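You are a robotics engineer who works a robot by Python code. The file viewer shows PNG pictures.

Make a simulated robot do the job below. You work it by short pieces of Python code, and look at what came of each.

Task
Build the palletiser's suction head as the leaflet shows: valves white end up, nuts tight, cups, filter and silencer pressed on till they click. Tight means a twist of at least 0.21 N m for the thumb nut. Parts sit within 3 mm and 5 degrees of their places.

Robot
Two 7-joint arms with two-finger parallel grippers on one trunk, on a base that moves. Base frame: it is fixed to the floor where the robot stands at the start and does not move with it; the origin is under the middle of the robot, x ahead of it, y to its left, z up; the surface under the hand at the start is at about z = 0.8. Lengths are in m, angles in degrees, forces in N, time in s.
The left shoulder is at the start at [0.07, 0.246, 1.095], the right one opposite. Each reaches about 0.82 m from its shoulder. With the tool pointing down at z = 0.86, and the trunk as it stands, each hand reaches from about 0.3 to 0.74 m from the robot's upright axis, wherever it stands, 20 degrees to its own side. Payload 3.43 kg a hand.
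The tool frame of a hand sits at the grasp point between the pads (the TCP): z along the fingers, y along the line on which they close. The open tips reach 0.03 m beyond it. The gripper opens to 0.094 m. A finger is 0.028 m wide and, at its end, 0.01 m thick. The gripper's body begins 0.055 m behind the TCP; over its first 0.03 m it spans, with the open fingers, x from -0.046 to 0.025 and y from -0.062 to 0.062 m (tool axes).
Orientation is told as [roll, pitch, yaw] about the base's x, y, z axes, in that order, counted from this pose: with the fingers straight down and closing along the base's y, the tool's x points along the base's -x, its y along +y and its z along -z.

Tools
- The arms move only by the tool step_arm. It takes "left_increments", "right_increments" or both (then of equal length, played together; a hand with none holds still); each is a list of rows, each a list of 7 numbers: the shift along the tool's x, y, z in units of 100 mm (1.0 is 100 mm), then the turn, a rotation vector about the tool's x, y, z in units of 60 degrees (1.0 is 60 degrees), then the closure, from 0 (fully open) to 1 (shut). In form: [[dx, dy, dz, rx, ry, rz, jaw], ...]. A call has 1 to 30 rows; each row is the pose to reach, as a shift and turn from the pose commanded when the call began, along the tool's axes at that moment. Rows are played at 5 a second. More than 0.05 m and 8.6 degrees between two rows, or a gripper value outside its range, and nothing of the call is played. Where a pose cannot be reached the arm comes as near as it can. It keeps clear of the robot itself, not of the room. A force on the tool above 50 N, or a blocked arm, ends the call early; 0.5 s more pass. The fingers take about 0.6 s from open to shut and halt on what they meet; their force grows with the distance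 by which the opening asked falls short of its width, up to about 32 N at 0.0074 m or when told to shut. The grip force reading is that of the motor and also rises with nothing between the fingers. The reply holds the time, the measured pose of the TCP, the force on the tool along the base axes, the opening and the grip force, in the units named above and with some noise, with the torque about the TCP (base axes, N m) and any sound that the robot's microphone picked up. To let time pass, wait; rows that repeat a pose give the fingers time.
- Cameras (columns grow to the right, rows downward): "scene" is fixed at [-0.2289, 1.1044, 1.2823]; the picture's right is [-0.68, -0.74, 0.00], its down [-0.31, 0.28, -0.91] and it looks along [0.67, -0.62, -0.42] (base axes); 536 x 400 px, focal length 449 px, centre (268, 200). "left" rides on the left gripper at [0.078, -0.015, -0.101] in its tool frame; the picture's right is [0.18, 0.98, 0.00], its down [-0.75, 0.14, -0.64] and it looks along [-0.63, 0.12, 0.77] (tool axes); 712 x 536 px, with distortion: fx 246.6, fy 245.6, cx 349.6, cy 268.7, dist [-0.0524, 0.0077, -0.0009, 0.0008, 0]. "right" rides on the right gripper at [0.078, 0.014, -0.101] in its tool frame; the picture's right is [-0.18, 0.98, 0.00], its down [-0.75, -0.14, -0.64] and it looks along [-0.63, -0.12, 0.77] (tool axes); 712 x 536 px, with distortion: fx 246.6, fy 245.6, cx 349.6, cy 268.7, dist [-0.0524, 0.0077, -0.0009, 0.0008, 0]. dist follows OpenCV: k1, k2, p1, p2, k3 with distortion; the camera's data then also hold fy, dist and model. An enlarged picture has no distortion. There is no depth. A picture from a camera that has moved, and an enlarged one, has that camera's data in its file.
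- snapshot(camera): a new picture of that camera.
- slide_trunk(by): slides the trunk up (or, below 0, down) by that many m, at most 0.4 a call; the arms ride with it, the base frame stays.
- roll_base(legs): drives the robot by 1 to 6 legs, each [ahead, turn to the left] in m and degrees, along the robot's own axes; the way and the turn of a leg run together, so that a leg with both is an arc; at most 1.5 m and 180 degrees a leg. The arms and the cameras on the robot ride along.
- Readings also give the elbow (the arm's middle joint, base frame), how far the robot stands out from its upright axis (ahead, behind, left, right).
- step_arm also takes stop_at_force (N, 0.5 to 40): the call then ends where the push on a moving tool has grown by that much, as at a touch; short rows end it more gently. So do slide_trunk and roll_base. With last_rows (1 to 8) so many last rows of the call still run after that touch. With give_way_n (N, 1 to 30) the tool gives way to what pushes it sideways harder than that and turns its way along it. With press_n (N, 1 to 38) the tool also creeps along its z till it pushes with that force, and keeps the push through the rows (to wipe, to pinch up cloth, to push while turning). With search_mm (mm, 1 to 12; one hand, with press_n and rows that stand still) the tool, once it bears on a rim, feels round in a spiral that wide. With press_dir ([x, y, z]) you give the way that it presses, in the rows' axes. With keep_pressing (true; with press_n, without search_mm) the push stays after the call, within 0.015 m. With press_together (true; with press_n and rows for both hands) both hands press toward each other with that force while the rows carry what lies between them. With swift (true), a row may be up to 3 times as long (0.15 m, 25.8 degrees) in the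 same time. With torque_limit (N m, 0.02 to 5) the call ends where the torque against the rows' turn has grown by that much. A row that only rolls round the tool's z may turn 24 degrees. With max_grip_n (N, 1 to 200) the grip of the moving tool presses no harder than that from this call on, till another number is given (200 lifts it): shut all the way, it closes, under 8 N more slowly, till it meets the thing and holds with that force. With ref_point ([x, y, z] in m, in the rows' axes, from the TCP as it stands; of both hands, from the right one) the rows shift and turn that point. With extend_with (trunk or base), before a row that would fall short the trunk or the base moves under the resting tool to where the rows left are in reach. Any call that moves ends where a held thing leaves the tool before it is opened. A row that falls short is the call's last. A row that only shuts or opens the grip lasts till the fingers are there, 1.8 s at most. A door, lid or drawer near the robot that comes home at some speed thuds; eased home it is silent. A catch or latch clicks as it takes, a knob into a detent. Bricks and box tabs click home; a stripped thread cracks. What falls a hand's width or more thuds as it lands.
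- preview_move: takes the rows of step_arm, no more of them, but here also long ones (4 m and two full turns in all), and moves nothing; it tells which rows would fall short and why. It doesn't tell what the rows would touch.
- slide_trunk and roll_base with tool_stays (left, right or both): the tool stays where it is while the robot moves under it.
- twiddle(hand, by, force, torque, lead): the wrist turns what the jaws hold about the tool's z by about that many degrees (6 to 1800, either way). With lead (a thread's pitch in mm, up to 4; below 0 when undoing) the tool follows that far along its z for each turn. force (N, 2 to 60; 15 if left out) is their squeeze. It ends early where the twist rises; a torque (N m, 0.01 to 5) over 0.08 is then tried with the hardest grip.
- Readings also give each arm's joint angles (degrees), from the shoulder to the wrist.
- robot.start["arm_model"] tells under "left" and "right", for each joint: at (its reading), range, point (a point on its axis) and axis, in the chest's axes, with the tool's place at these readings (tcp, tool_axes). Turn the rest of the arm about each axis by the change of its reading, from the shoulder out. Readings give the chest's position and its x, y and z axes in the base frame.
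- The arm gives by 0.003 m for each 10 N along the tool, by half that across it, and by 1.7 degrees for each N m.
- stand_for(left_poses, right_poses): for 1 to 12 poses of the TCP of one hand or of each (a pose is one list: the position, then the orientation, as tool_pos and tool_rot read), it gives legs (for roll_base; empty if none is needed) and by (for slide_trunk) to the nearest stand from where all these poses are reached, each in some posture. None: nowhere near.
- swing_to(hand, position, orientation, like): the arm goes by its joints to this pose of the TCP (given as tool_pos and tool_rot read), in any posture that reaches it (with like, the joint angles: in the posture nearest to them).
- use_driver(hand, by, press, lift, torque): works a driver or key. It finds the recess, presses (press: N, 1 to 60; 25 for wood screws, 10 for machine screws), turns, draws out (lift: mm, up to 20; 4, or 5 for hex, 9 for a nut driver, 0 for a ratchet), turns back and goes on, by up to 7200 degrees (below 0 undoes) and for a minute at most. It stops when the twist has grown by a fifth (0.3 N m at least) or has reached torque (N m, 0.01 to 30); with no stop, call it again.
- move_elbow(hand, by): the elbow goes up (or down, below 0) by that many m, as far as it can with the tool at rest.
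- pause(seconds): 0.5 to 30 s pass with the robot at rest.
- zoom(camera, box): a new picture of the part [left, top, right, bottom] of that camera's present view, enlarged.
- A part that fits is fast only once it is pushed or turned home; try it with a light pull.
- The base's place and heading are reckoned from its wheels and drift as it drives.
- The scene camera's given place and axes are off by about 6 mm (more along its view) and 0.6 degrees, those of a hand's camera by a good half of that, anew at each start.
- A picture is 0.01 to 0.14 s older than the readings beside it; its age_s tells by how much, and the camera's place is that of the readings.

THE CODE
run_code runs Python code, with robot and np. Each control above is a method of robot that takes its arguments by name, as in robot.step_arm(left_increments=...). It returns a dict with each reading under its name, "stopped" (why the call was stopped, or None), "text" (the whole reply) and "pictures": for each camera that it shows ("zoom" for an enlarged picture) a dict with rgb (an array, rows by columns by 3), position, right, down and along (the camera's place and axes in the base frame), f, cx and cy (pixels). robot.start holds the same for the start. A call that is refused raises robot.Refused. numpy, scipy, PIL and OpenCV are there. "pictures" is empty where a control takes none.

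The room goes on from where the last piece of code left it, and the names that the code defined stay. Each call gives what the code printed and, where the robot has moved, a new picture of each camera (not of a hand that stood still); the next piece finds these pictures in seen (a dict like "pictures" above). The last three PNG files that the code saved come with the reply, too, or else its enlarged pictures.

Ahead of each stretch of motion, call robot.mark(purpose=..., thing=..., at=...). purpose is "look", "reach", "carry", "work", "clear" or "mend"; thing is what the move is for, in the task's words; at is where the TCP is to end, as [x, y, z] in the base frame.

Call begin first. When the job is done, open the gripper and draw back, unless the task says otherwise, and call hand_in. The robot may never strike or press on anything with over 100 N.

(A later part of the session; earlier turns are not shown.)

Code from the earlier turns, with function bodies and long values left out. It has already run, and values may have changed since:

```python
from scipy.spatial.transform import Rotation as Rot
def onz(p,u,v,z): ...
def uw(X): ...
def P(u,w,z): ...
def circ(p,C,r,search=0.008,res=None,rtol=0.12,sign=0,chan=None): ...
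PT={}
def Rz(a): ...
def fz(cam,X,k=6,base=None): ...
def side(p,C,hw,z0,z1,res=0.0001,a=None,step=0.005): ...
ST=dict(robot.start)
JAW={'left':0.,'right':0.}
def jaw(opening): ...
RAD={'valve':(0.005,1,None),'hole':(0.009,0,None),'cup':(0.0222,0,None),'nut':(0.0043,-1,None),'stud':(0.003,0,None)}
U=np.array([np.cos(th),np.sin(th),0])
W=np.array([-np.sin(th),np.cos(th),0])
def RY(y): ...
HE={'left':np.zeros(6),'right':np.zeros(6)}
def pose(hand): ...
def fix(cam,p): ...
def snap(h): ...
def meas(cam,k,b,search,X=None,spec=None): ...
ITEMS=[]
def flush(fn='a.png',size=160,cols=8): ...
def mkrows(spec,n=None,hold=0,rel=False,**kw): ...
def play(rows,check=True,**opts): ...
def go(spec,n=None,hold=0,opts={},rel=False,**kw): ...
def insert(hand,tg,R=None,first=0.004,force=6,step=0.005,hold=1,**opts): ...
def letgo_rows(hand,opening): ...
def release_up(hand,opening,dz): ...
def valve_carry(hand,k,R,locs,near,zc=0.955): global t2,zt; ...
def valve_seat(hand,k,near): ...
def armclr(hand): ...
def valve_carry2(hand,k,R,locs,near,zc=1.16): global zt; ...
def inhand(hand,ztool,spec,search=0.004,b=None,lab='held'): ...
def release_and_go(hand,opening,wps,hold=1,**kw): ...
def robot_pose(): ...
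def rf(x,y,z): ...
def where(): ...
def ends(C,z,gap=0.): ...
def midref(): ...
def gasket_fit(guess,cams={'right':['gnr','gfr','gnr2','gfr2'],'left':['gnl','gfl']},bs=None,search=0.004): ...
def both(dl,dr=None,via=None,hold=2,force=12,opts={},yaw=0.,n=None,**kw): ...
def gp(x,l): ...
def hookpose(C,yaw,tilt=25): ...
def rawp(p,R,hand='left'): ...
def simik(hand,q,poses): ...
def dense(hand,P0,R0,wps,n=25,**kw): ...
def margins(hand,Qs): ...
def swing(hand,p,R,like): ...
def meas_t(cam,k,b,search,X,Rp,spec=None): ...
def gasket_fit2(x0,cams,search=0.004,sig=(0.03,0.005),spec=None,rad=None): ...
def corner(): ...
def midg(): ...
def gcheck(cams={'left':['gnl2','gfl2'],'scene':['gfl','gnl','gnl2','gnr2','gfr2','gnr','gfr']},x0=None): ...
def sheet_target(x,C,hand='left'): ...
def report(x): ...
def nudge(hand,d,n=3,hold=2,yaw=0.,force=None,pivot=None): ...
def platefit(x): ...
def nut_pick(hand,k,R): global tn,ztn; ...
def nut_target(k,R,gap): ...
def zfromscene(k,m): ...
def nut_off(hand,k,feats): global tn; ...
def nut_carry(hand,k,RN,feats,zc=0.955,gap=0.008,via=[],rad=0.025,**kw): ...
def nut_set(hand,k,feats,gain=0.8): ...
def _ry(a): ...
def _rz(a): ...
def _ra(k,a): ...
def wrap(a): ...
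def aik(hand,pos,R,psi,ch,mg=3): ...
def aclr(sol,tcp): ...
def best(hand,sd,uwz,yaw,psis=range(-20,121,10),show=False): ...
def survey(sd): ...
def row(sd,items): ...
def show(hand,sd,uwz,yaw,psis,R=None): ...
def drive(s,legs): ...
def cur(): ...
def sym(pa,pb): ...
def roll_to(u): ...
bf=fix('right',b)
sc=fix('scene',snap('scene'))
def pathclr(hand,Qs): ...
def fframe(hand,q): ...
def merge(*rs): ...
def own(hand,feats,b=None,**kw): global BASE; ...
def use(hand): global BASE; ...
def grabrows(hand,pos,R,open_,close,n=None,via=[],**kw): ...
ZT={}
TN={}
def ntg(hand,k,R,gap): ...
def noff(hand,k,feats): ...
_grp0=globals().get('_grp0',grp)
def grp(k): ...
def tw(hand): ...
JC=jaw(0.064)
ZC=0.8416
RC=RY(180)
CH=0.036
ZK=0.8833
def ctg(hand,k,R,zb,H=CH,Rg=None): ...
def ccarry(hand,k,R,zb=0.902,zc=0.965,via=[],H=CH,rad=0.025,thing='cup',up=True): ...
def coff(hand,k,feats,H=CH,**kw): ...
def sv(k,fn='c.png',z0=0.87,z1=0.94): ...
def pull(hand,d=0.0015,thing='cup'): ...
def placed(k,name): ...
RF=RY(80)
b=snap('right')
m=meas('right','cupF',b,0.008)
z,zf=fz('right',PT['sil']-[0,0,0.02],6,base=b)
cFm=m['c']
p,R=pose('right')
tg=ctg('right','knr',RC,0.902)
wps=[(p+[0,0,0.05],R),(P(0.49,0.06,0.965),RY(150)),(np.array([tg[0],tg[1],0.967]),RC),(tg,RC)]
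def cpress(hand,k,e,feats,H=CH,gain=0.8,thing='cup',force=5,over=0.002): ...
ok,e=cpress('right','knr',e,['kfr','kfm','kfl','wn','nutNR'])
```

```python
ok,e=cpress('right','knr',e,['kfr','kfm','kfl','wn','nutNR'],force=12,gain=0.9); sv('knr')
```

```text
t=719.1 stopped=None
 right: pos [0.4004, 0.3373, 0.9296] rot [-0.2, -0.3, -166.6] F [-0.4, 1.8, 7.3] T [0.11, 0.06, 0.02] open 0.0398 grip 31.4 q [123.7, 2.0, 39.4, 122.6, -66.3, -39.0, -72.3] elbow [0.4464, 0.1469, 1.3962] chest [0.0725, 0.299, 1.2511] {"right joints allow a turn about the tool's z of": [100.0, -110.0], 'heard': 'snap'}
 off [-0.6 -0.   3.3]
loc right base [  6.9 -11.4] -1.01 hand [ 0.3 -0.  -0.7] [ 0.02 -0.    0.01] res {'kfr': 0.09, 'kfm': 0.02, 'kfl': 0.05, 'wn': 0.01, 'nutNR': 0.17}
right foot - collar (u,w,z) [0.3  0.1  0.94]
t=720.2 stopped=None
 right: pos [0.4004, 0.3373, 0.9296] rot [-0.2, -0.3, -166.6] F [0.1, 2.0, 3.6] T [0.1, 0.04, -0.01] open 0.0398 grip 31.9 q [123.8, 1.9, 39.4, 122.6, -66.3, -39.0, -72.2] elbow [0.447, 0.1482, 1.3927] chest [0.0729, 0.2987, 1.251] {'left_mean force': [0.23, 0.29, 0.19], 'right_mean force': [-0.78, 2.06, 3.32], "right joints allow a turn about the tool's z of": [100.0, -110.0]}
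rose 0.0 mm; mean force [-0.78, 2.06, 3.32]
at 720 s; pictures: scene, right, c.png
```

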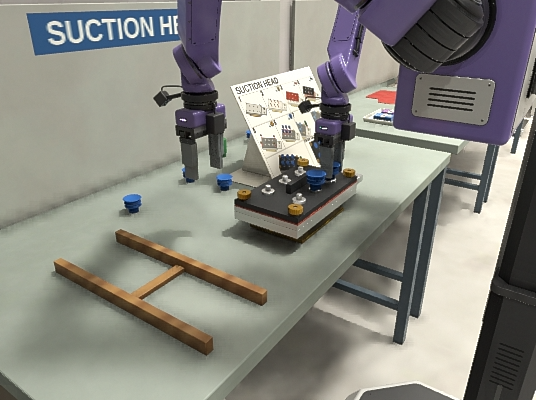

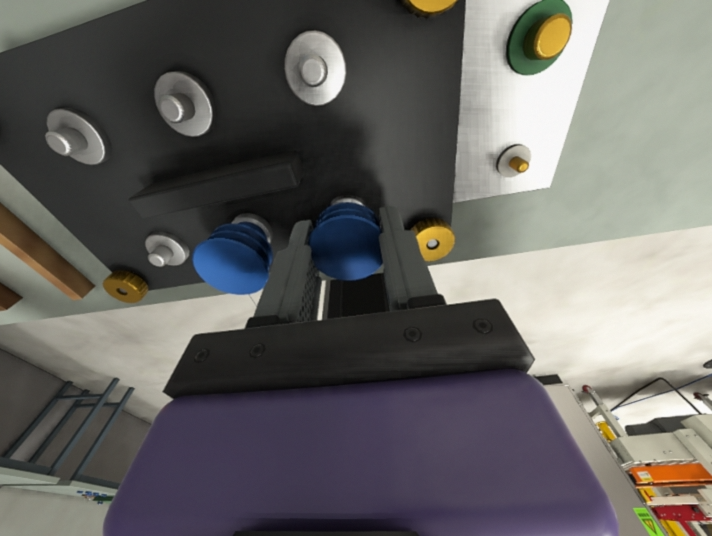

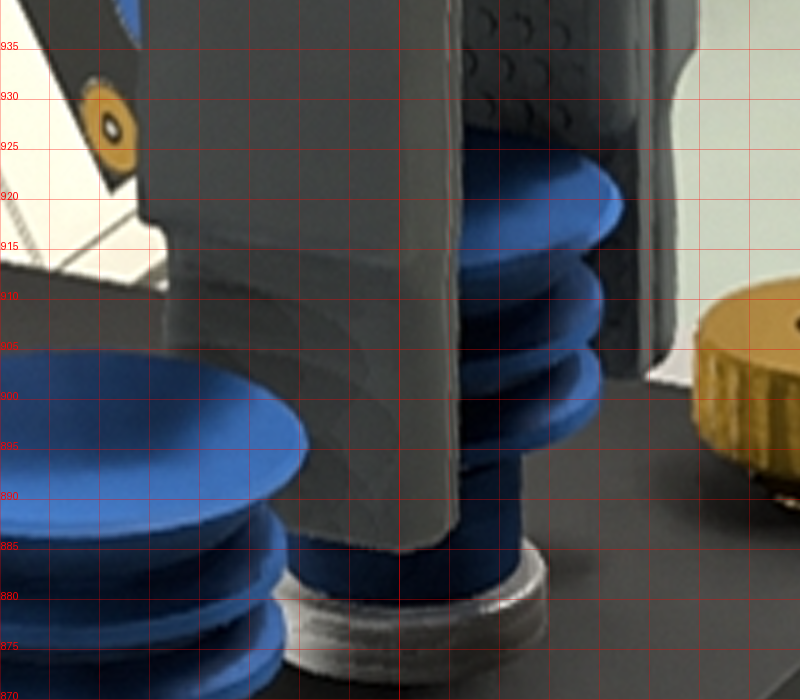

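```python
def pull(hand,d=None,thing='cup',want=4.0):
    if d is None:
        f=ST[hand+'_ft_force'][2]; d=float(np.clip((f+want)/2.6,1.2,7))/1000
    p,R=pose(hand); robot.mark(purpose='work',thing=thing,at=[float(x) for x in p+[0,0,d]])
    v=R.T@np.array([0,0,d])/0.1; rows=[[*map(float,v*s),0.,0.,0.,float(JAW[hand])] for s in(0.5,1,1,1,1)]
    r=play({hand+'_increments':rows}); print('asked',round(d*1000,1),'rose',round((pose(hand)[0][2]-p[2])*1000,2),'mm; mean force',r.get(hand+'_mean force')); return r
r=pull('right'); sv('knr')
```

```text
t=721.3 stopped=None
 right: pos [0.4004, 0.3373, 0.9296] rot [-0.2, -0.3, -166.5] F [-2.0, 2.5, -8.2] T [0.13, 0.03, -0.01] open 0.0398 grip 31.3 q [123.8, 2.0, 39.5, 122.7, -66.1, -39.0, -72.3] elbow [0.447, 0.1482, 1.3927] chest [0.0746, 0.2981, 1.2513] {'left_mean force': [0.26, 0.04, 0.29], 'right_mean force': [-2.62, 2.24, -8.18], "right joints allow a turn about the tool's z of": [100.0, -110.0]}
asked 2.9 rose 0.0 mm; mean force [-2.62, 2.24, -8.18]
at 721 s; pictures: scene, c.png
```

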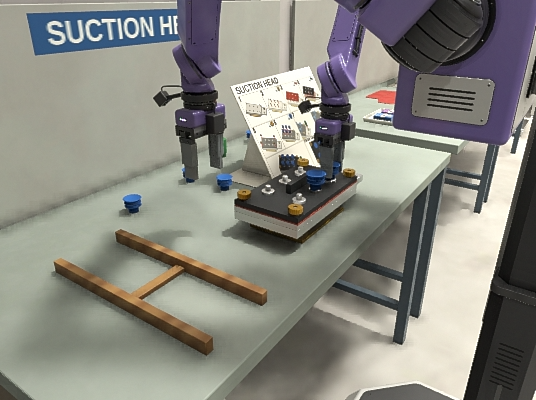

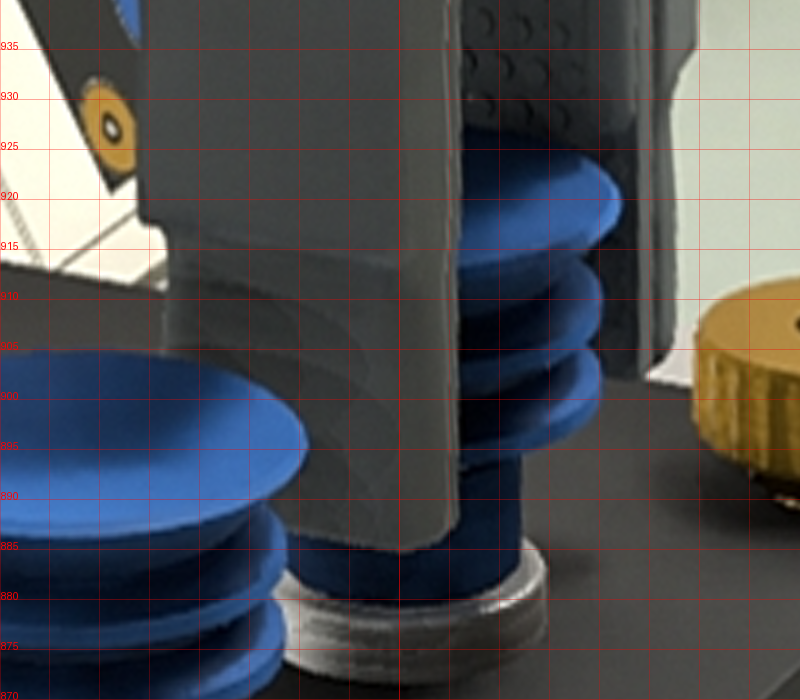

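```python
def pull(hand,d=None,thing='cup',want=4.5):
    if d is None:
        f=ST[hand+'_ft_force'][2]; d=float(np.clip((f+want)/3.2,1.2,7))/1000
    p,R=pose(hand); robot.mark(purpose='work',thing=thing,at=[float(x) for x in p+[0,0,d]])
    v=R.T@np.array([0,0,d])/0.1; rows=[[*map(float,v*s),0.,0.,0.,float(JAW[hand])] for s in(0.5,1,1,1,1)]
    r=play({hand+'_increments':rows}); print('asked',round(d*1000,1),'rose',round((pose(hand)[0][2]-p[2])*1000,2),'mm; mean force',r.get(hand+'_mean force')); return r
placed('knr','cupnr'); PT['cupnr'][2]=0.9198
p,R=pose('right'); z,zf=fz('scene',p+[0,0,0.1],3); side(zf,p,0.14,p[2]-0.04,p[2]+0.25,0.0003,a=R[:,0],step=0.02).save('a.png')
p,R=pose('left'); z,zf=fz('scene',p+[0,0,0.1],2.2); side(zf,p,0.14,p[2]-0.04,p[2]+0.25,0.0003,a=R[:,0],step=0.02).save('b.png')
for px in ((215,30),(228,60),(243,100),(270,175)): print('wall foot',uw(onz(bf,*px,0.798)).round(3))
```

```text
wall foot [ 1.023 -0.319  0.798]
wall foot [ 1.021 -0.283  0.798]
wall foot [ 1.02  -0.23   0.798]
wall foot [ 1.023 -0.106  0.798]
at 721 s; pictures: a.png, b.png
```

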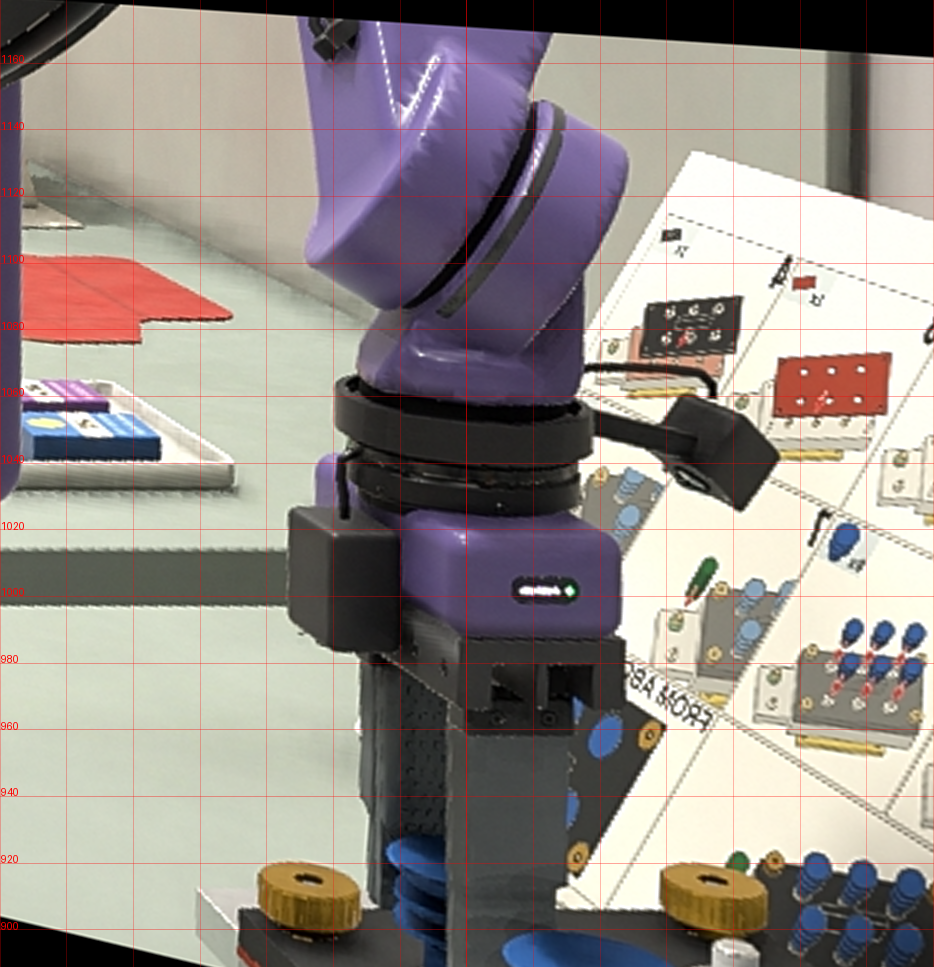

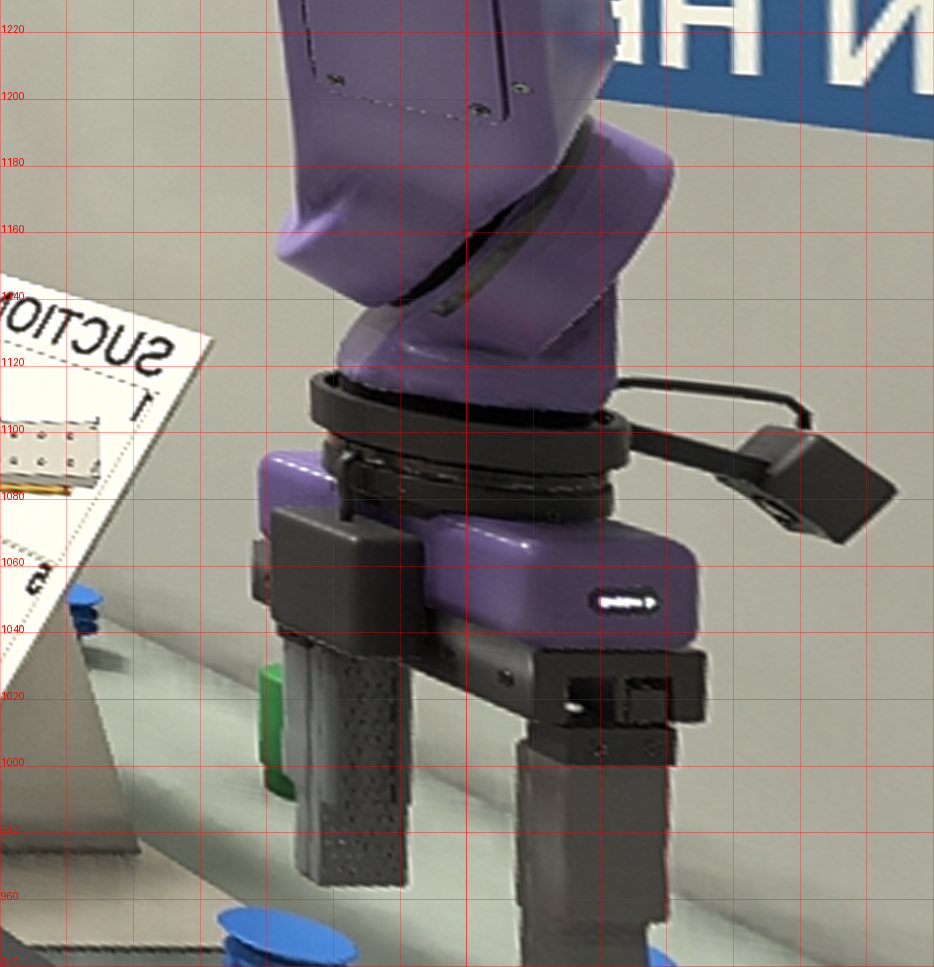

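```python
def tilt(R,deg): return R@Rot.from_rotvec([0,np.radians(deg),0]).as_matrix()
RE=tilt(RY(0),-5); print('tool z in table axes',uw(RE[:,2]).round(3))
use('right'); s=cur(); UF=0.365
show('right',(UF,s[1],0,0.161),(0.955,-0.125,0.8416),0,(-10,0,15,30),R=RE)
hi=P(0.925-(UF-s[0]),-0.125,1.165); p,R=pose('right')
for via in ([(P(0.52,0.12,1.06),RY(110))],[(P(0.55,0.2,1.06),RY(140))]):
    wps=[(np.array([p[0],p[1],0.975]),R)]+via+[(hi,RY(5))]
    Qs=simik('right',ST['right_joint angles'],dense('right',p,R,wps,rad=0.03,n=50)); margins('right',Qs); pathclr('right',Qs)
    print(mkrows({'right':[(a,b_,JC) for a,b_ in wps]},rel=True,rad=0.03)['right_increments'].__len__())
```

```text
tool z in table axes [ 0.087  0.    -0.996]
right (0.955, -0.125, 0.8416) yaw 0
   psi -10 clr 0.091 elbow [ 0.72 -0.04  1.27] [[99.0, 11.0, -11.0, 60.0, 28.0, -41.0, -16.0]]
   psi 0 clr 0.090 elbow [ 0.71 -0.06  1.27] [[100.0, 16.0, -3.0, 60.0, 13.0, -40.0, -8.0]]
   psi 15 clr 0.086 elbow [ 0.7  -0.09  1.27] [[99.0, 24.0, 10.0, 60.0, 149.0, 41.0, 163.0], [99.0, 24.0, 10.0, 60.0, -10.0, -41.0, 4.0]]
   psi 30 clr 0.079 elbow [ 0.69 -0.12  1.26] [[96.0, 32.0, 24.0, 60.0, 126.0, 45.0, 172.0], [96.0, 32.0, 24.0, 60.0, -30.0, -45.0, 15.0]]
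  end [147.  19.  -5.  79.   8. -78.   9.] psi 13 margins [ 12.  25. 104.  14.  98.  86.  97.] min|q6| 39.0
  arm-axis clearance to leaflet: min 0.298 end 0.307
28
  end [147.  19.  -5.  79.   8. -78.   9.] psi 13 margins [ 16.  25. 103.  18.  98.  86.  97.] min|q6| 39.0
  arm-axis clearance to leaflet: min 0.291 end 0.307
28
at 721 s; pictures: none, as the robot has not moved
```

```python
wps=[(np.array([p[0],p[1],0.975]),R,jaw(0.052)),(P(0.55,0.2,1.06),RY(140),JC),(hi,RY(5),JC)]
robot.mark(purpose='reach',thing='cups at the back of the table',at=[float(x) for x in P(0.925,-0.125,1.165)])
r=release_and_go('right',0.052,wps,hold=0,rad=0.03)
assert pose('right')[0][2]>1.15
sv('_knr')
r=roll_to(UF+0.003)
ITEMS.clear(); HE['right'][:]=0; HE['left'][:]=0
own('left',['cupA','cupB','cupC','kfl','nutL'],search=0.012,free=True); where(); print(uw(pose('left')[0]))
own('right',['cupE'],search=0.012,free=True); where(); print(uw(pose('right')[0])); flush()
```

```text
t=728.2 stopped=None
 right: pos [0.7128, 0.049, 1.1697] rot [-0.2, 0.0, 18.9] F [-0.3, 0.1, -0.4] T [0.0, 0.02, 0.01] open 0.064 grip 0.0 q [146.9, 18.3, -4.9, 78.1, 8.7, -79.0, 8.7] elbow [0.3929, 0.0273, 1.4659] chest [0.0729, 0.299, 1.2501] {"right joints allow a turn about the tool's z of": [190.0, -220.0]}
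t=729.8 stopped=None chest [0.2975, 0.3541, 1.2507] 
stand [0.3703 0.2697 1.2491] heading 0.35
loc left base [  6.2 -10.1] -1.07 hand [ 0.  -0.   0.6] [-0.03 -0.   -0.  ] res {'cupA': 0.11, 'cupB': 0.11, 'cupC': 0.11}
stand [0.3699 0.2712 1.2491] heading 0.29
[0.8522 0.4908 0.9782]
loc right base [  5.6 -10.5] -1.01 hand [-0.  0. -0.] [0. 0. 0.] res {'cupE': 0.0}
stand [0.3693 0.2708 1.2491] heading 0.36
[ 0.9296 -0.1225  1.1682]
at 730 s; pictures: scene, right, left, c.png, a.png
```

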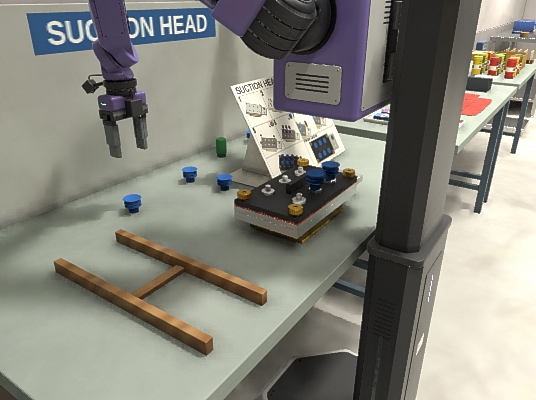

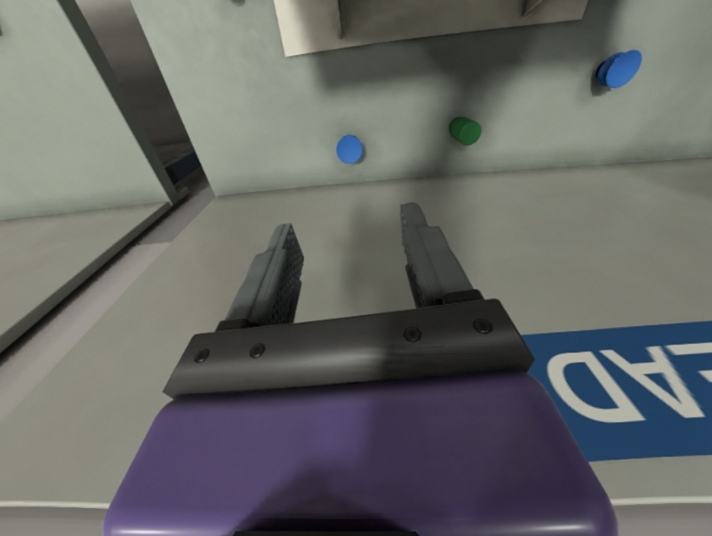

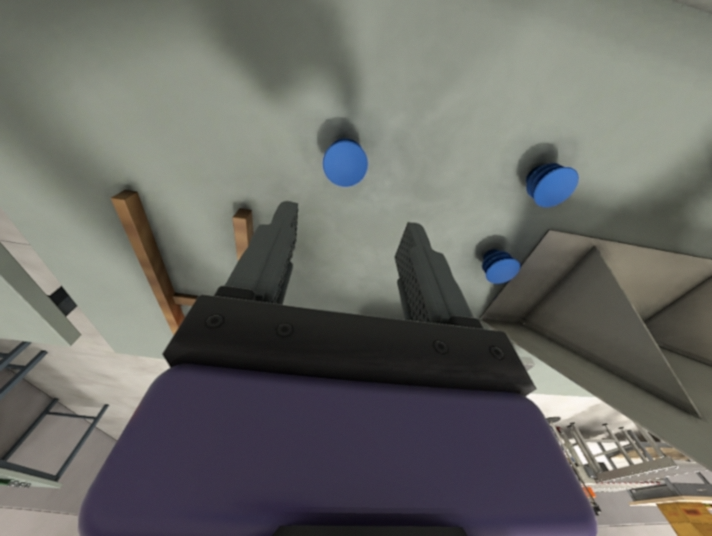

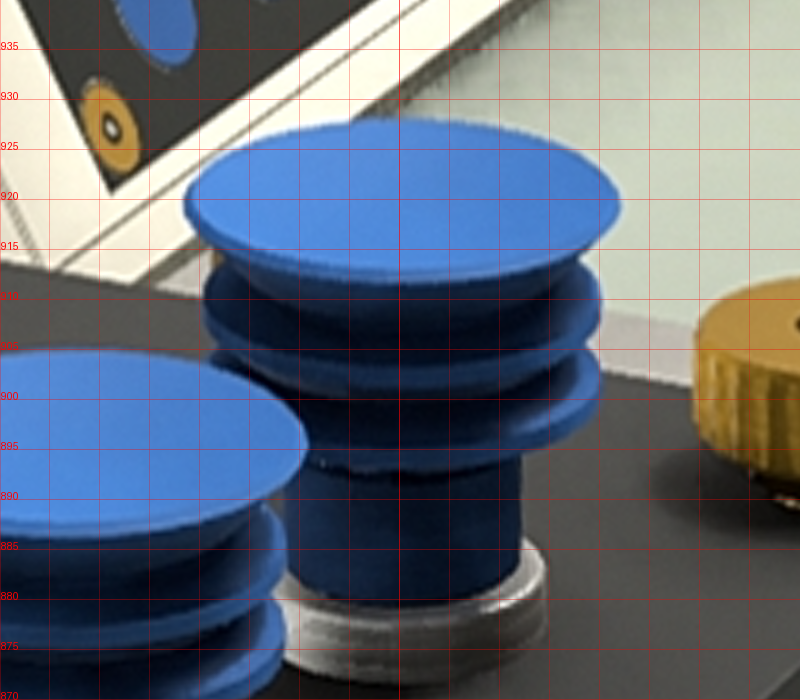

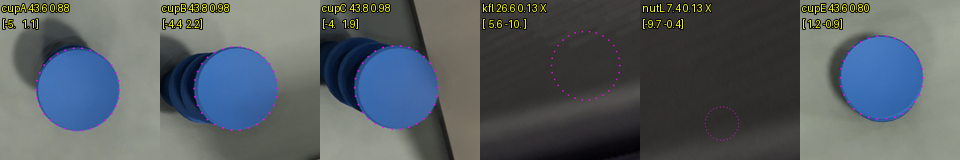

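```python
b=snap('right'); use('right'); bf=fix('right',b)
for px in ((250,191),(350,182),(500,171),(650,162)): print('wall foot',uw(onz(bf,*px,0.798)).round(3))
m=meas('right','filter',b,0.006,spec=(0.016,0,[-1,1,-0.5])); print('filter',uw(m['c']).round(4),m['r'],m['inl'])
cE,cA=PT['cupE'],PT['cupA']; T0=np.array([-0.001,0,0.0076])
gE=cE-RE@T0; hE=gE+[0,0,0.045]
p,R=pose('right'); wR=[(np.array([*(hE-0.012*U)[:2],1.08]),RE),(hE,RE)]
Qs=simik('right',ST['right_joint angles'],dense('right',p,R,wR+[(gE,RE)])); margins('right',Qs); pathclr('right',Qs)
rR=mkrows({'right':[(a,b_,JC) for a,b_ in wR]},rel=True,hold=2,acc=0.01)
use('left'); rL=mkrows({'left':[(np.array([cA[0],cA[1],0.887]),RC,JC)]},rel=True,n=9)
robot.mark(purpose='reach',thing='cups at the back of the table',at=[float(x) for x in gE])
r=play(merge(rR,rL)); pathclr('right',[ST['right_joint angles']])
ITEMS.clear(); own('right',['cupE'],free=True); print(uw(pose('right')[0]-hE)*1000); own('left',['cupA','cupB','cupC']); print(uw(pose('left')[0]-cA)*1000); flush()
```

```text
wall foot [ 1.025 -0.33   0.798]
wall foot [ 1.026 -0.13   0.798]
wall foot [1.028 0.156 0.798]
wall foot [1.03  0.449 0.798]
filter [0.9443 0.0597 0.858 ] 0.016810456520365766 0.7222222222222222
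  end [101.  21.   3.  62.   1. -40.  -2.] psi 8 margins [ 23.  41. 142.  60. 155.  85. 163.] min|q6| 40.0
  arm-axis clearance to leaflet: min 0.091 end 0.091
t=733.2 stopped=None
 right: pos [0.9603, 0.1084, 0.8884] rot [0.2, -5.1, 13.6] F [-0.7, -0.2, 0.6] T [0.0, 0.01, 0.0] open 0.064 grip 0.0 q [109.1, 20.7, 0.5, 67.7, 1.7, -41.6, -1.3] elbow [0.7028, 0.0994, 1.311]
 left: pos [0.7079, 0.6898, 0.8889] rot [0.1, 0.2, -166.4] F [0.3, -0.6, 0.0] T [-0.02, 0.0, 0.04] open 0.064 grip 0.0 q [116.9, 22.4, 21.1, 99.6, -49.6, -39.2, -125.8] elbow [0.5225, 0.7674, 1.3507] chest [0.2928, 0.3533, 1.2509] {'left_mean force': [-0.27, 0.13, 0.14], 'right_mean force': [-0.14, 0.06, 0.06], "left joints allow a turn about the tool's z of": [60.0, -270.0], "right joints allow a turn about the tool's z of": [200.0, -200.0]}
  arm-axis clearance to leaflet: min 0.119 end 0.119
loc right base [  3.9 -10.1] -1.04 hand [-0.  0. -0.] [0. 0. 0.] res {'cupE': 0.0}
[-2.2724 -0.5825  1.9144]
loc left base [  8.2 -11.5] -0.91 hand [ 0.  -0.  -0.2] [ 0.01 -0.    0.  ] res {'cupA': 0.0, 'cupB': 0.03, 'cupC': 0.05}
[-2.9107  0.2367 54.7867]
at 733 s; pictures: scene, right, left, a.png
```

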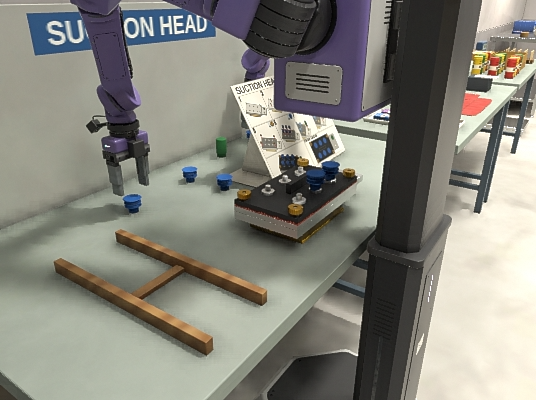

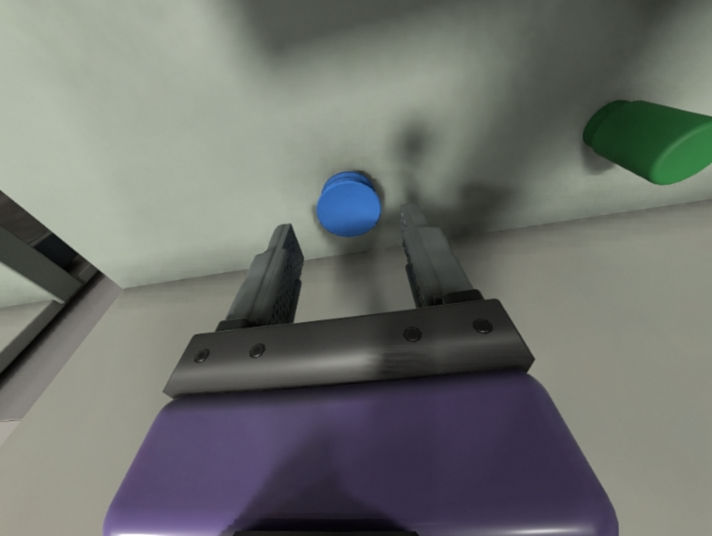

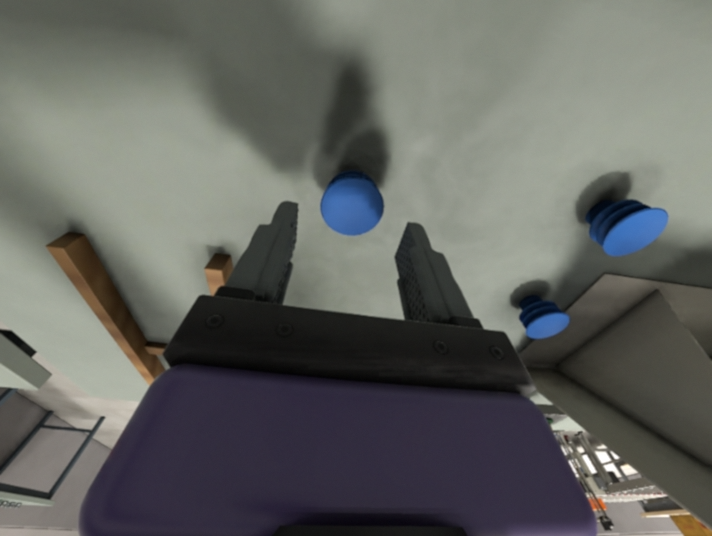

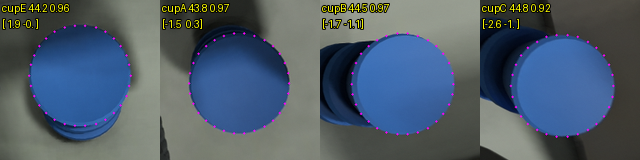

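```python
RGR={}
def held(hand,X,spec=None,search=0.004):
    """part still stands on the table: its top centre and the grip's orientation, in the tool frame"""
    use(hand); b=snap(hand); sp=spec or RAD['cup']; z,zf=fz(hand,X,3.5,base=b); c_,r_,inl,dbg=circ(zf,X,sp[0],search=search,rtol=0.01,sign=sp[1],chan=sp[2])
    p,R=pose(hand); TN[hand]=R.T@(c_-p); ZT[hand]=TN[hand][2]; RGR[hand]=R.copy(); ITEMS.append((f'{hand} {r_*2000:.1f} {inl:.2f}\n{(TN[hand]*1000).round(1)}',dbg))
    print(hand,'in hand',(TN[hand]*1000).round(2),'dia',round(r_*2000,1),round(inl,2),'moved',(uw(c_-X)*1000).round(1))
RAD['cup']=(0.022,0,None)
use('right'); rR=grabrows('right',gE,RE,0.062,0.032,n=6,acc=0.008)
use('left'); rL=grabrows('left',np.array([cA[0],cA[1],ZC]),RC,0.062,0.032,n=6,acc=0.008)
r=play(merge(rR,rL)); ITEMS.clear()
held('right',cE); held('left',cA); flush()
```

```text
t=735.8 stopped=None
 right: pos [0.9628, 0.1099, 0.8391] rot [-0.1, -4.8, 14.1] F [0.5, 0.7, 2.0] T [0.0, 0.02, -0.01] open 0.0412 grip 28.8 q [99.5, 20.2, 3.0, 59.3, 2.4, -41.2, -2.5] elbow [0.7098, 0.1007, 1.2668]
 left: pos [0.7132, 0.6903, 0.8433] rot [0.2, 0.0, -166.3] F [-0.8, -0.3, 0.3] T [0.02, -0.03, 0.03] open 0.0399 grip 31.1 q [108.2, 20.1, 21.6, 92.7, -51.0, -35.9, -127.1] elbow [0.5414, 0.7607, 1.311] chest [0.2927, 0.3533, 1.2509] {'left_mean force': [0.12, 0.18, 0.15], 'right_mean force': [0.07, 0.22, 0.86], "left joints allow a turn about the tool's z of": [60.0, -300.0], "right joints allow a turn about the tool's z of": [200.0, -200.0]}
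right in hand [ 0.7  -0.2   5.06] dia 43.5 0.8 moved [-1.4  0.1  0. ]
left in hand [-3.8  -0.23  9.19] dia 44.8 0.68 moved [-1.4 -0.3  0. ]
at 736 s; pictures: scene, right, left, a.png
```

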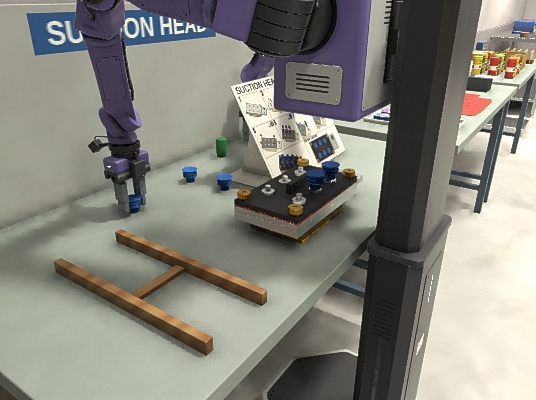

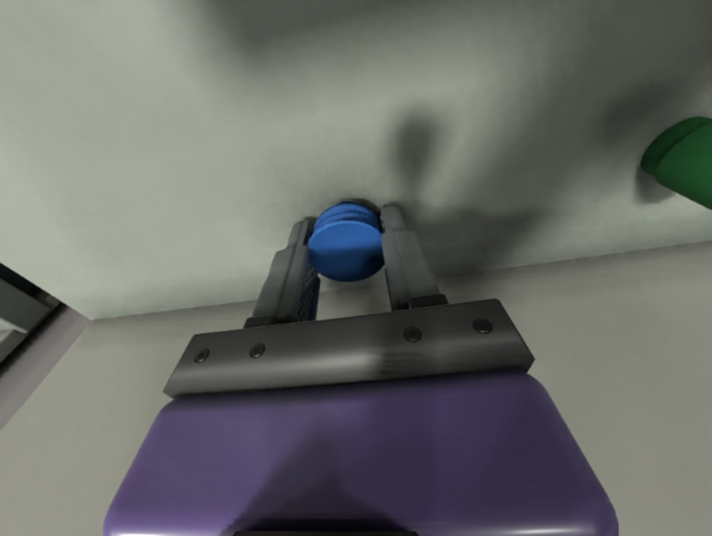

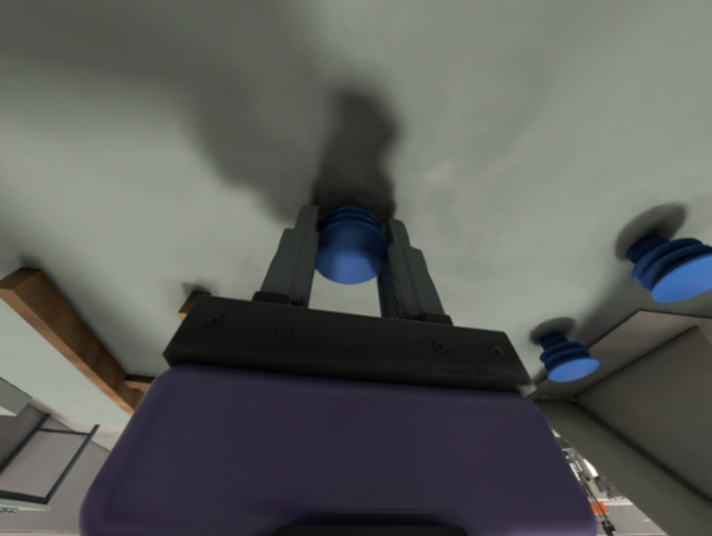

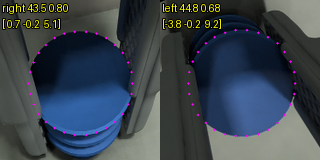

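```python
CAMT={'right':np.array([0.078,0.014,-0.101]),'left':np.array([0.078,-0.015,-0.101])}
for h,d_ in(('right',43.5),('left',44.8)): TN[h]=CAMT[h]+(TN[h]-CAMT[h])*44.0/d_; ZT[h]=TN[h][2]; print(h,TN[h]*1000)
del PT['cupE'],PT['cupA']; UN=0.21
use('right'); s=cur(); dU=s[0]-UN; p,R=pose('right'); wR=[(p+[0,0,0.06],R),(p+[0,0,0.33]-0.03*U,R)]
Qs=simik('right',ST['right_joint angles'],dense('right',p,R,wR)); margins('right',Qs); pathclr('right',Qs)
rR=mkrows({'right':[(a,b_,JAW['right']) for a,b_ in wR]},rel=True)
use('left'); pl,Rl=pose('left'); wL=[(pl+[0,0,0.08],Rl),(P(0.552+dU,0.369,0.975),Rl)]
margins('left',simik('left',ST['left_joint angles'],dense('left',pl,Rl,wL)))
rL=mkrows({'left':[(a,b_,JAW['left']) for a,b_ in wL]},rel=True,n=len(rR['right_increments']))
robot.mark(purpose='carry',thing='cups',at=[float(x) for x in P(0.549,0.369,0.927)])
r=play(merge(rR,rL))
assert pose('right')[0][2]>1.15 and ST['right_opening']>0.037 and ST['left_opening']>0.037
r=roll_to(UN)
ITEMS.clear(); HE['left'][:]=0; own('left',['kfm','kfr','kfl','knl','nutR','cupnm','cupnr'],search=0.012,free=True); where(); flush()
print(uw(pose('right')[0]),uw(pose('left')[0]))
```

```text
right [-0.1858 -0.3641  6.2767]
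left [-2.3372 -0.4913  7.2182]
  end [150.  18.  -7.  82.   8. -71.   9.] psi 12 margins [ 20.  41. 140.  57. 156.  93. 163.] min|q6| 41.0
  arm-axis clearance to leaflet: min 0.089 end 0.322
  end [140.   3.  30. 130. -48. -30. -98.] psi 22 margins [ 30.  26. 117.  14. 113. 122.  45.] min|q6| 30.0
t=738.9 stopped=None
 right: pos [0.9316, 0.1036, 1.1686] rot [-0.1, -4.9, 14.1] F [-0.1, -0.5, 0.0] T [-0.01, 0.04, 0.01] open 0.0413 grip 29.0 q [149.8, 17.2, -7.5, 83.0, 8.3, -70.4, 8.9] elbow [0.6011, 0.0852, 1.472]
 left: pos [0.5969, 0.5302, 0.972] rot [0.2, 0.0, -166.3] F [-0.9, -0.7, -0.5] T [-0.01, 0.02, 0.02] open 0.0399 grip 31.2 q [139.9, 3.3, 30.4, 130.3, -49.1, -29.7, -96.6] elbow [0.5003, 0.6626, 1.4551] chest [0.294, 0.3523, 1.2507] {"left joints allow a turn about the tool's z of": [100.0, -120.0], "right joints allow a turn about the tool's z of": [190.0, -220.0]}
t=741.1 stopped=None chest [0.1363, 0.314, 1.2512] 
stand [0.206 0.268 1.251] heading 0.39
loc left base [  7.7 -11.3] -0.94 hand [-0.   0.  -1.8] [ 0.04  0.01 -0.  ] res {'kfm': 0.09, 'kfr': 0.1, 'kfl': 0.19, 'nutR': 0.24}
stand [0.2055 0.2684 1.251 ] heading 0.36
[ 0.7672 -0.127   1.1688] [0.5437 0.3677 0.971 ]
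at 742 s; pictures: scene, right, left, a.png
```

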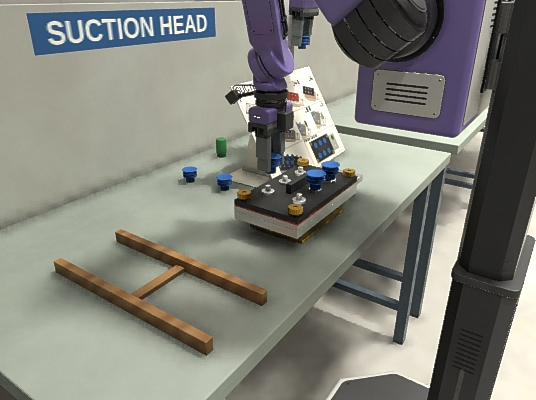

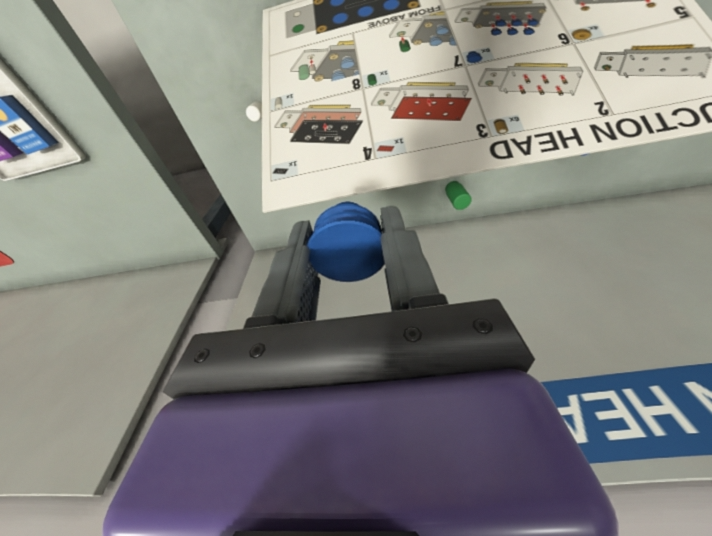

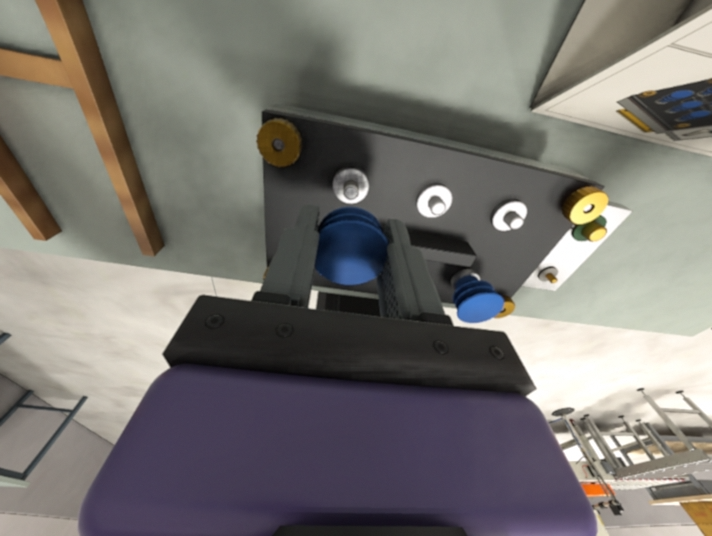

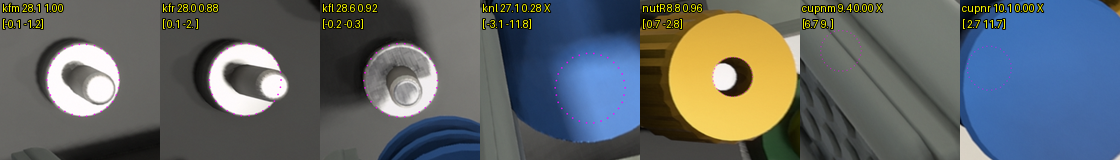

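```python
def grp(k): return k if k in('gn','wn','sil','filter') else 'cup' if k.startswith('cup') else _grp0(k)
def Rplace(hand,yaw):
    """the grip's orientation turned about the vertical to this table yaw (the part stays upright)"""
    R=RGR[hand]; y=R[:,1]; cy=np.degrees(np.arctan2(y@-U,y@W)); return Rz(np.radians(yaw-cy))@R
use('left'); RP=Rplace('left',180); tg=ctg('left','kfl',RP,0.902)
r=go({'left':[(tg+[0,0,0.012],RP,JAW['left']),(tg,RP,JAW['left'])]},rel=True,hold=2,acc=0.008)
ITEMS.clear(); FLf=['kfm','kfr','nutR','nutL','cupnr']; e=coff('left','kfl',FLf); flush(); sv('kfl',z1=0.95)
def lat(k,e): d=PT[k]-sc['position']; d[2]=0; d/=np.linalg.norm(d); print('expected sideways offset in the scene view',round(1000*(e@np.array([d[1],-d[0],0])),2))
lat('kfl',e)
```

```text
t=742.9 stopped=None
 left: pos [0.445, 0.492, 0.9472] rot [0.2, 0.0, -166.4] F [-0.3, -0.2, -0.5] T [-0.02, 0.03, 0.01] open 0.0399 grip 31.4 q [135.8, -0.2, 28.1, 127.3, -52.3, -25.8, -96.1] elbow [0.3597, 0.6063, 1.4408] chest [0.1343, 0.3137, 1.251] {'left_mean force': [0.24, -0.3, 0.14], 'right_mean force': [-0.15, -0.21, -0.44], "left joints allow a turn about the tool's z of": [100.0, -100.0]}
loc left base [  8.5 -11. ] -0.94 hand [ 0.7  0.3 -1.3] [0.04 0.   0.01] res {'kfm': 0.17, 'kfr': 0.1, 'nutR': 0.22, 'nutL': 0.03}
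left foot - collar (u,w,z) [-0.33  0.07 19.4 ]
expected sideways offset in the scene view 0.23
at 743 s; pictures: scene, left, a.png, c.png
```

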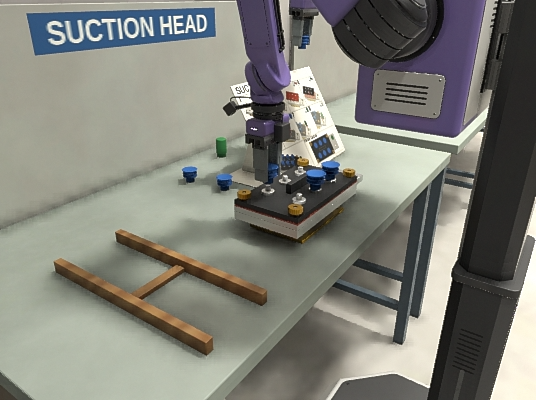

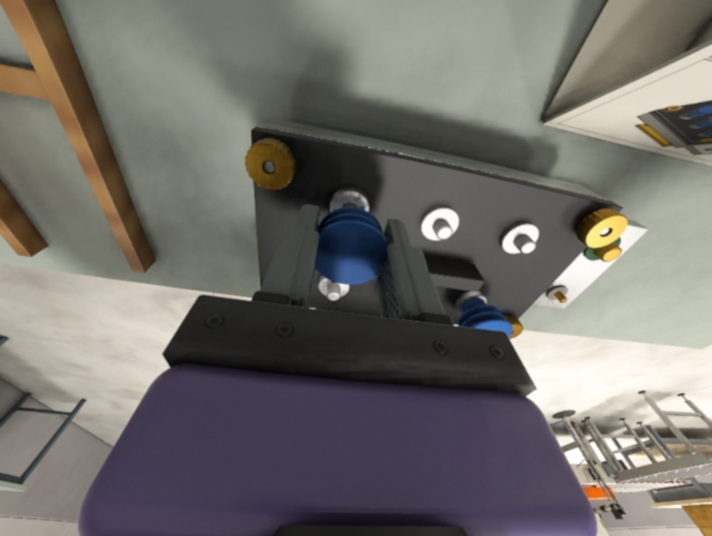

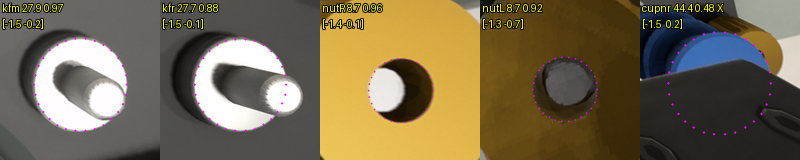

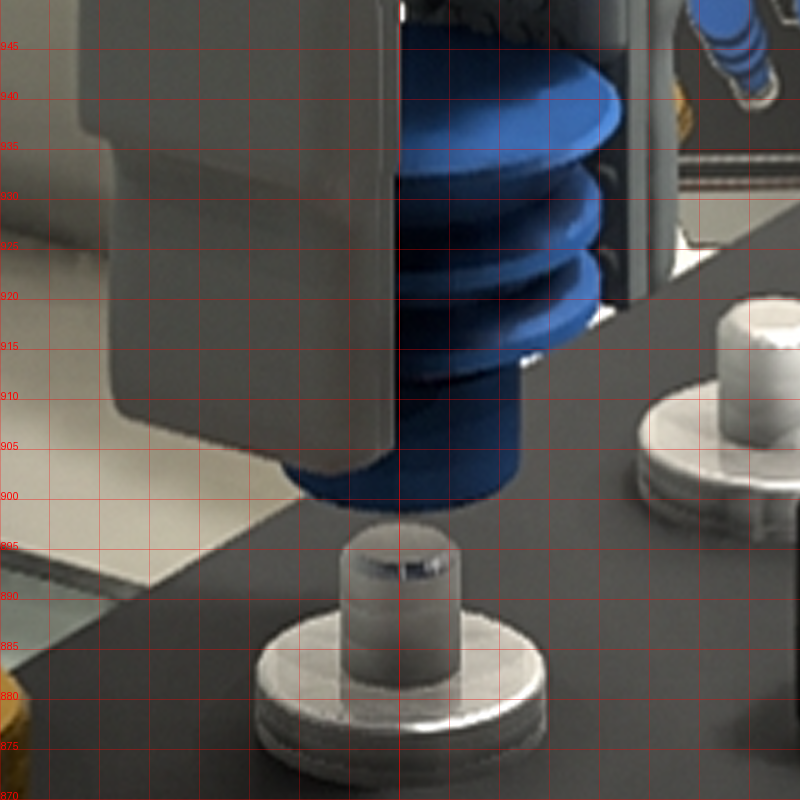

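```python
ok,e=cpress('left','kfl',e,FLf[:4],force=12); sv('kfl')
```

```text
t=744.7 stopped=stopped in row 6 (left hand): the force on the tool changed by as much as was asked; the commanded pose now lies on the row's line, as far along as the tool got
 left: pos [0.4454, 0.4912, 0.9376] rot [-0.1, 0.0, -166.4] F [-0.4, 0.3, -1.5] T [0.04, 0.05, 0.0] open 0.0399 grip 31.9 q [134.5, -2.1, 27.5, 126.3, -53.2, -24.4, -95.3] elbow [0.3641, 0.6, 1.4332] chest [0.1347, 0.3126, 1.2514] {"left joints allow a turn about the tool's z of": [100.0, -90.0], 'stopped in row 6 (left hand)': "the force on the tool changed by as much as was asked; the commanded pose now lies on the row's line, as far along as the tool got"}
 off [ 0.1 -0.8 11.8]
loc left base [  8.8 -10.8] -0.92 hand [ 0.3  0.2 -1. ] [0.04 0.   0.01] res {'kfm': 0.17, 'kfr': 0.1, 'nutR': 0.21, 'nutL': 0.05}
left foot - collar (u,w,z) [-0.15 -0.67 10.12]
NO SNAP or not home
at 745 s; pictures: scene, left, c.png
```

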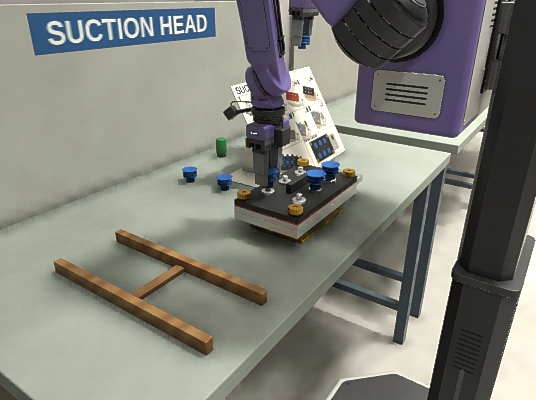

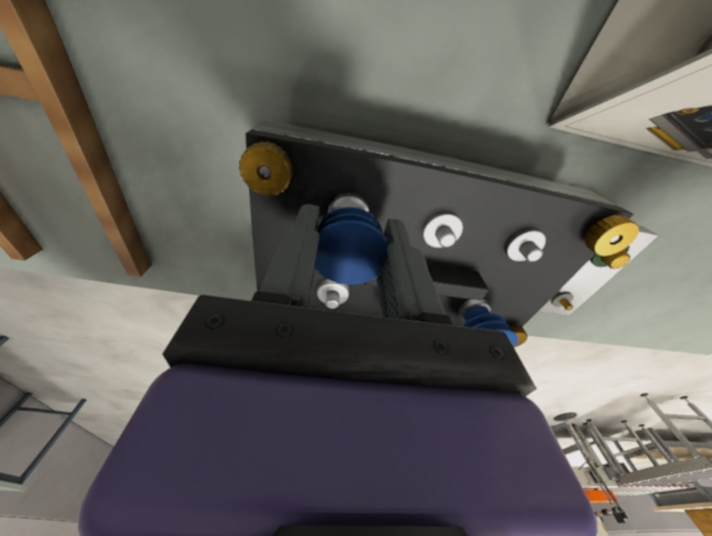

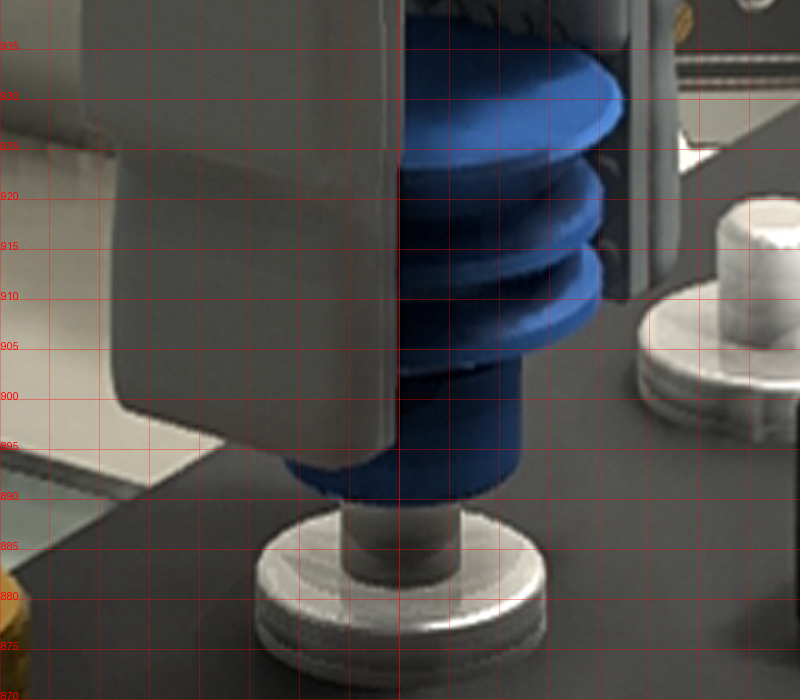

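```python
ok,e=cpress('left','kfl',e,FLf[:4],force=20,gain=0.3); sv('kfl')
```

```text
t=746.4 stopped=None
 left: pos [0.4449, 0.4912, 0.9277] rot [0.2, -0.1, -166.3] F [-0.7, 1.2, 4.1] T [-0.08, -0.01, -0.03] open 0.0399 grip 31.1 q [133.1, -3.5, 26.2, 125.7, -55.0, -21.8, -94.9] elbow [0.3698, 0.5931, 1.4304] chest [0.1349, 0.3122, 1.2515] {"left joints allow a turn about the tool's z of": [100.0, -90.0], 'heard': 'snap'}
 off [-0.5 -0.2  2.2]
loc left base [  9.  -10.3] -0.96 hand [ 0.2  0.4 -1.1] [ 0.04  0.   -0.01] res {'kfm': 0.15, 'kfr': 0.1, 'nutR': 0.2, 'nutL': 0.03}
left foot - collar (u,w,z) [-0.35  0.13  0.04]
t=747.5 stopped=None
 left: pos [0.4449, 0.4912, 0.9277] rot [0.2, -0.1, -166.3] F [-1.5, 0.0, -6.5] T [-0.08, -0.03, -0.01] open 0.0399 grip 31.3 q [133.2, -3.5, 26.3, 125.8, -55.0, -21.9, -94.9] elbow [0.3726, 0.5968, 1.4293] chest [0.1349, 0.3137, 1.2508] {'left_mean force': [-1.16, -0.41, -5.73], 'right_mean force': [0.32, -0.18, -0.19], "left joints allow a turn about the tool's z of": [100.0, -90.0]}
asked 2.7 rose 0.0 mm; mean force [-1.16, -0.41, -5.73]
at 748 s; pictures: scene, left, c.png
```

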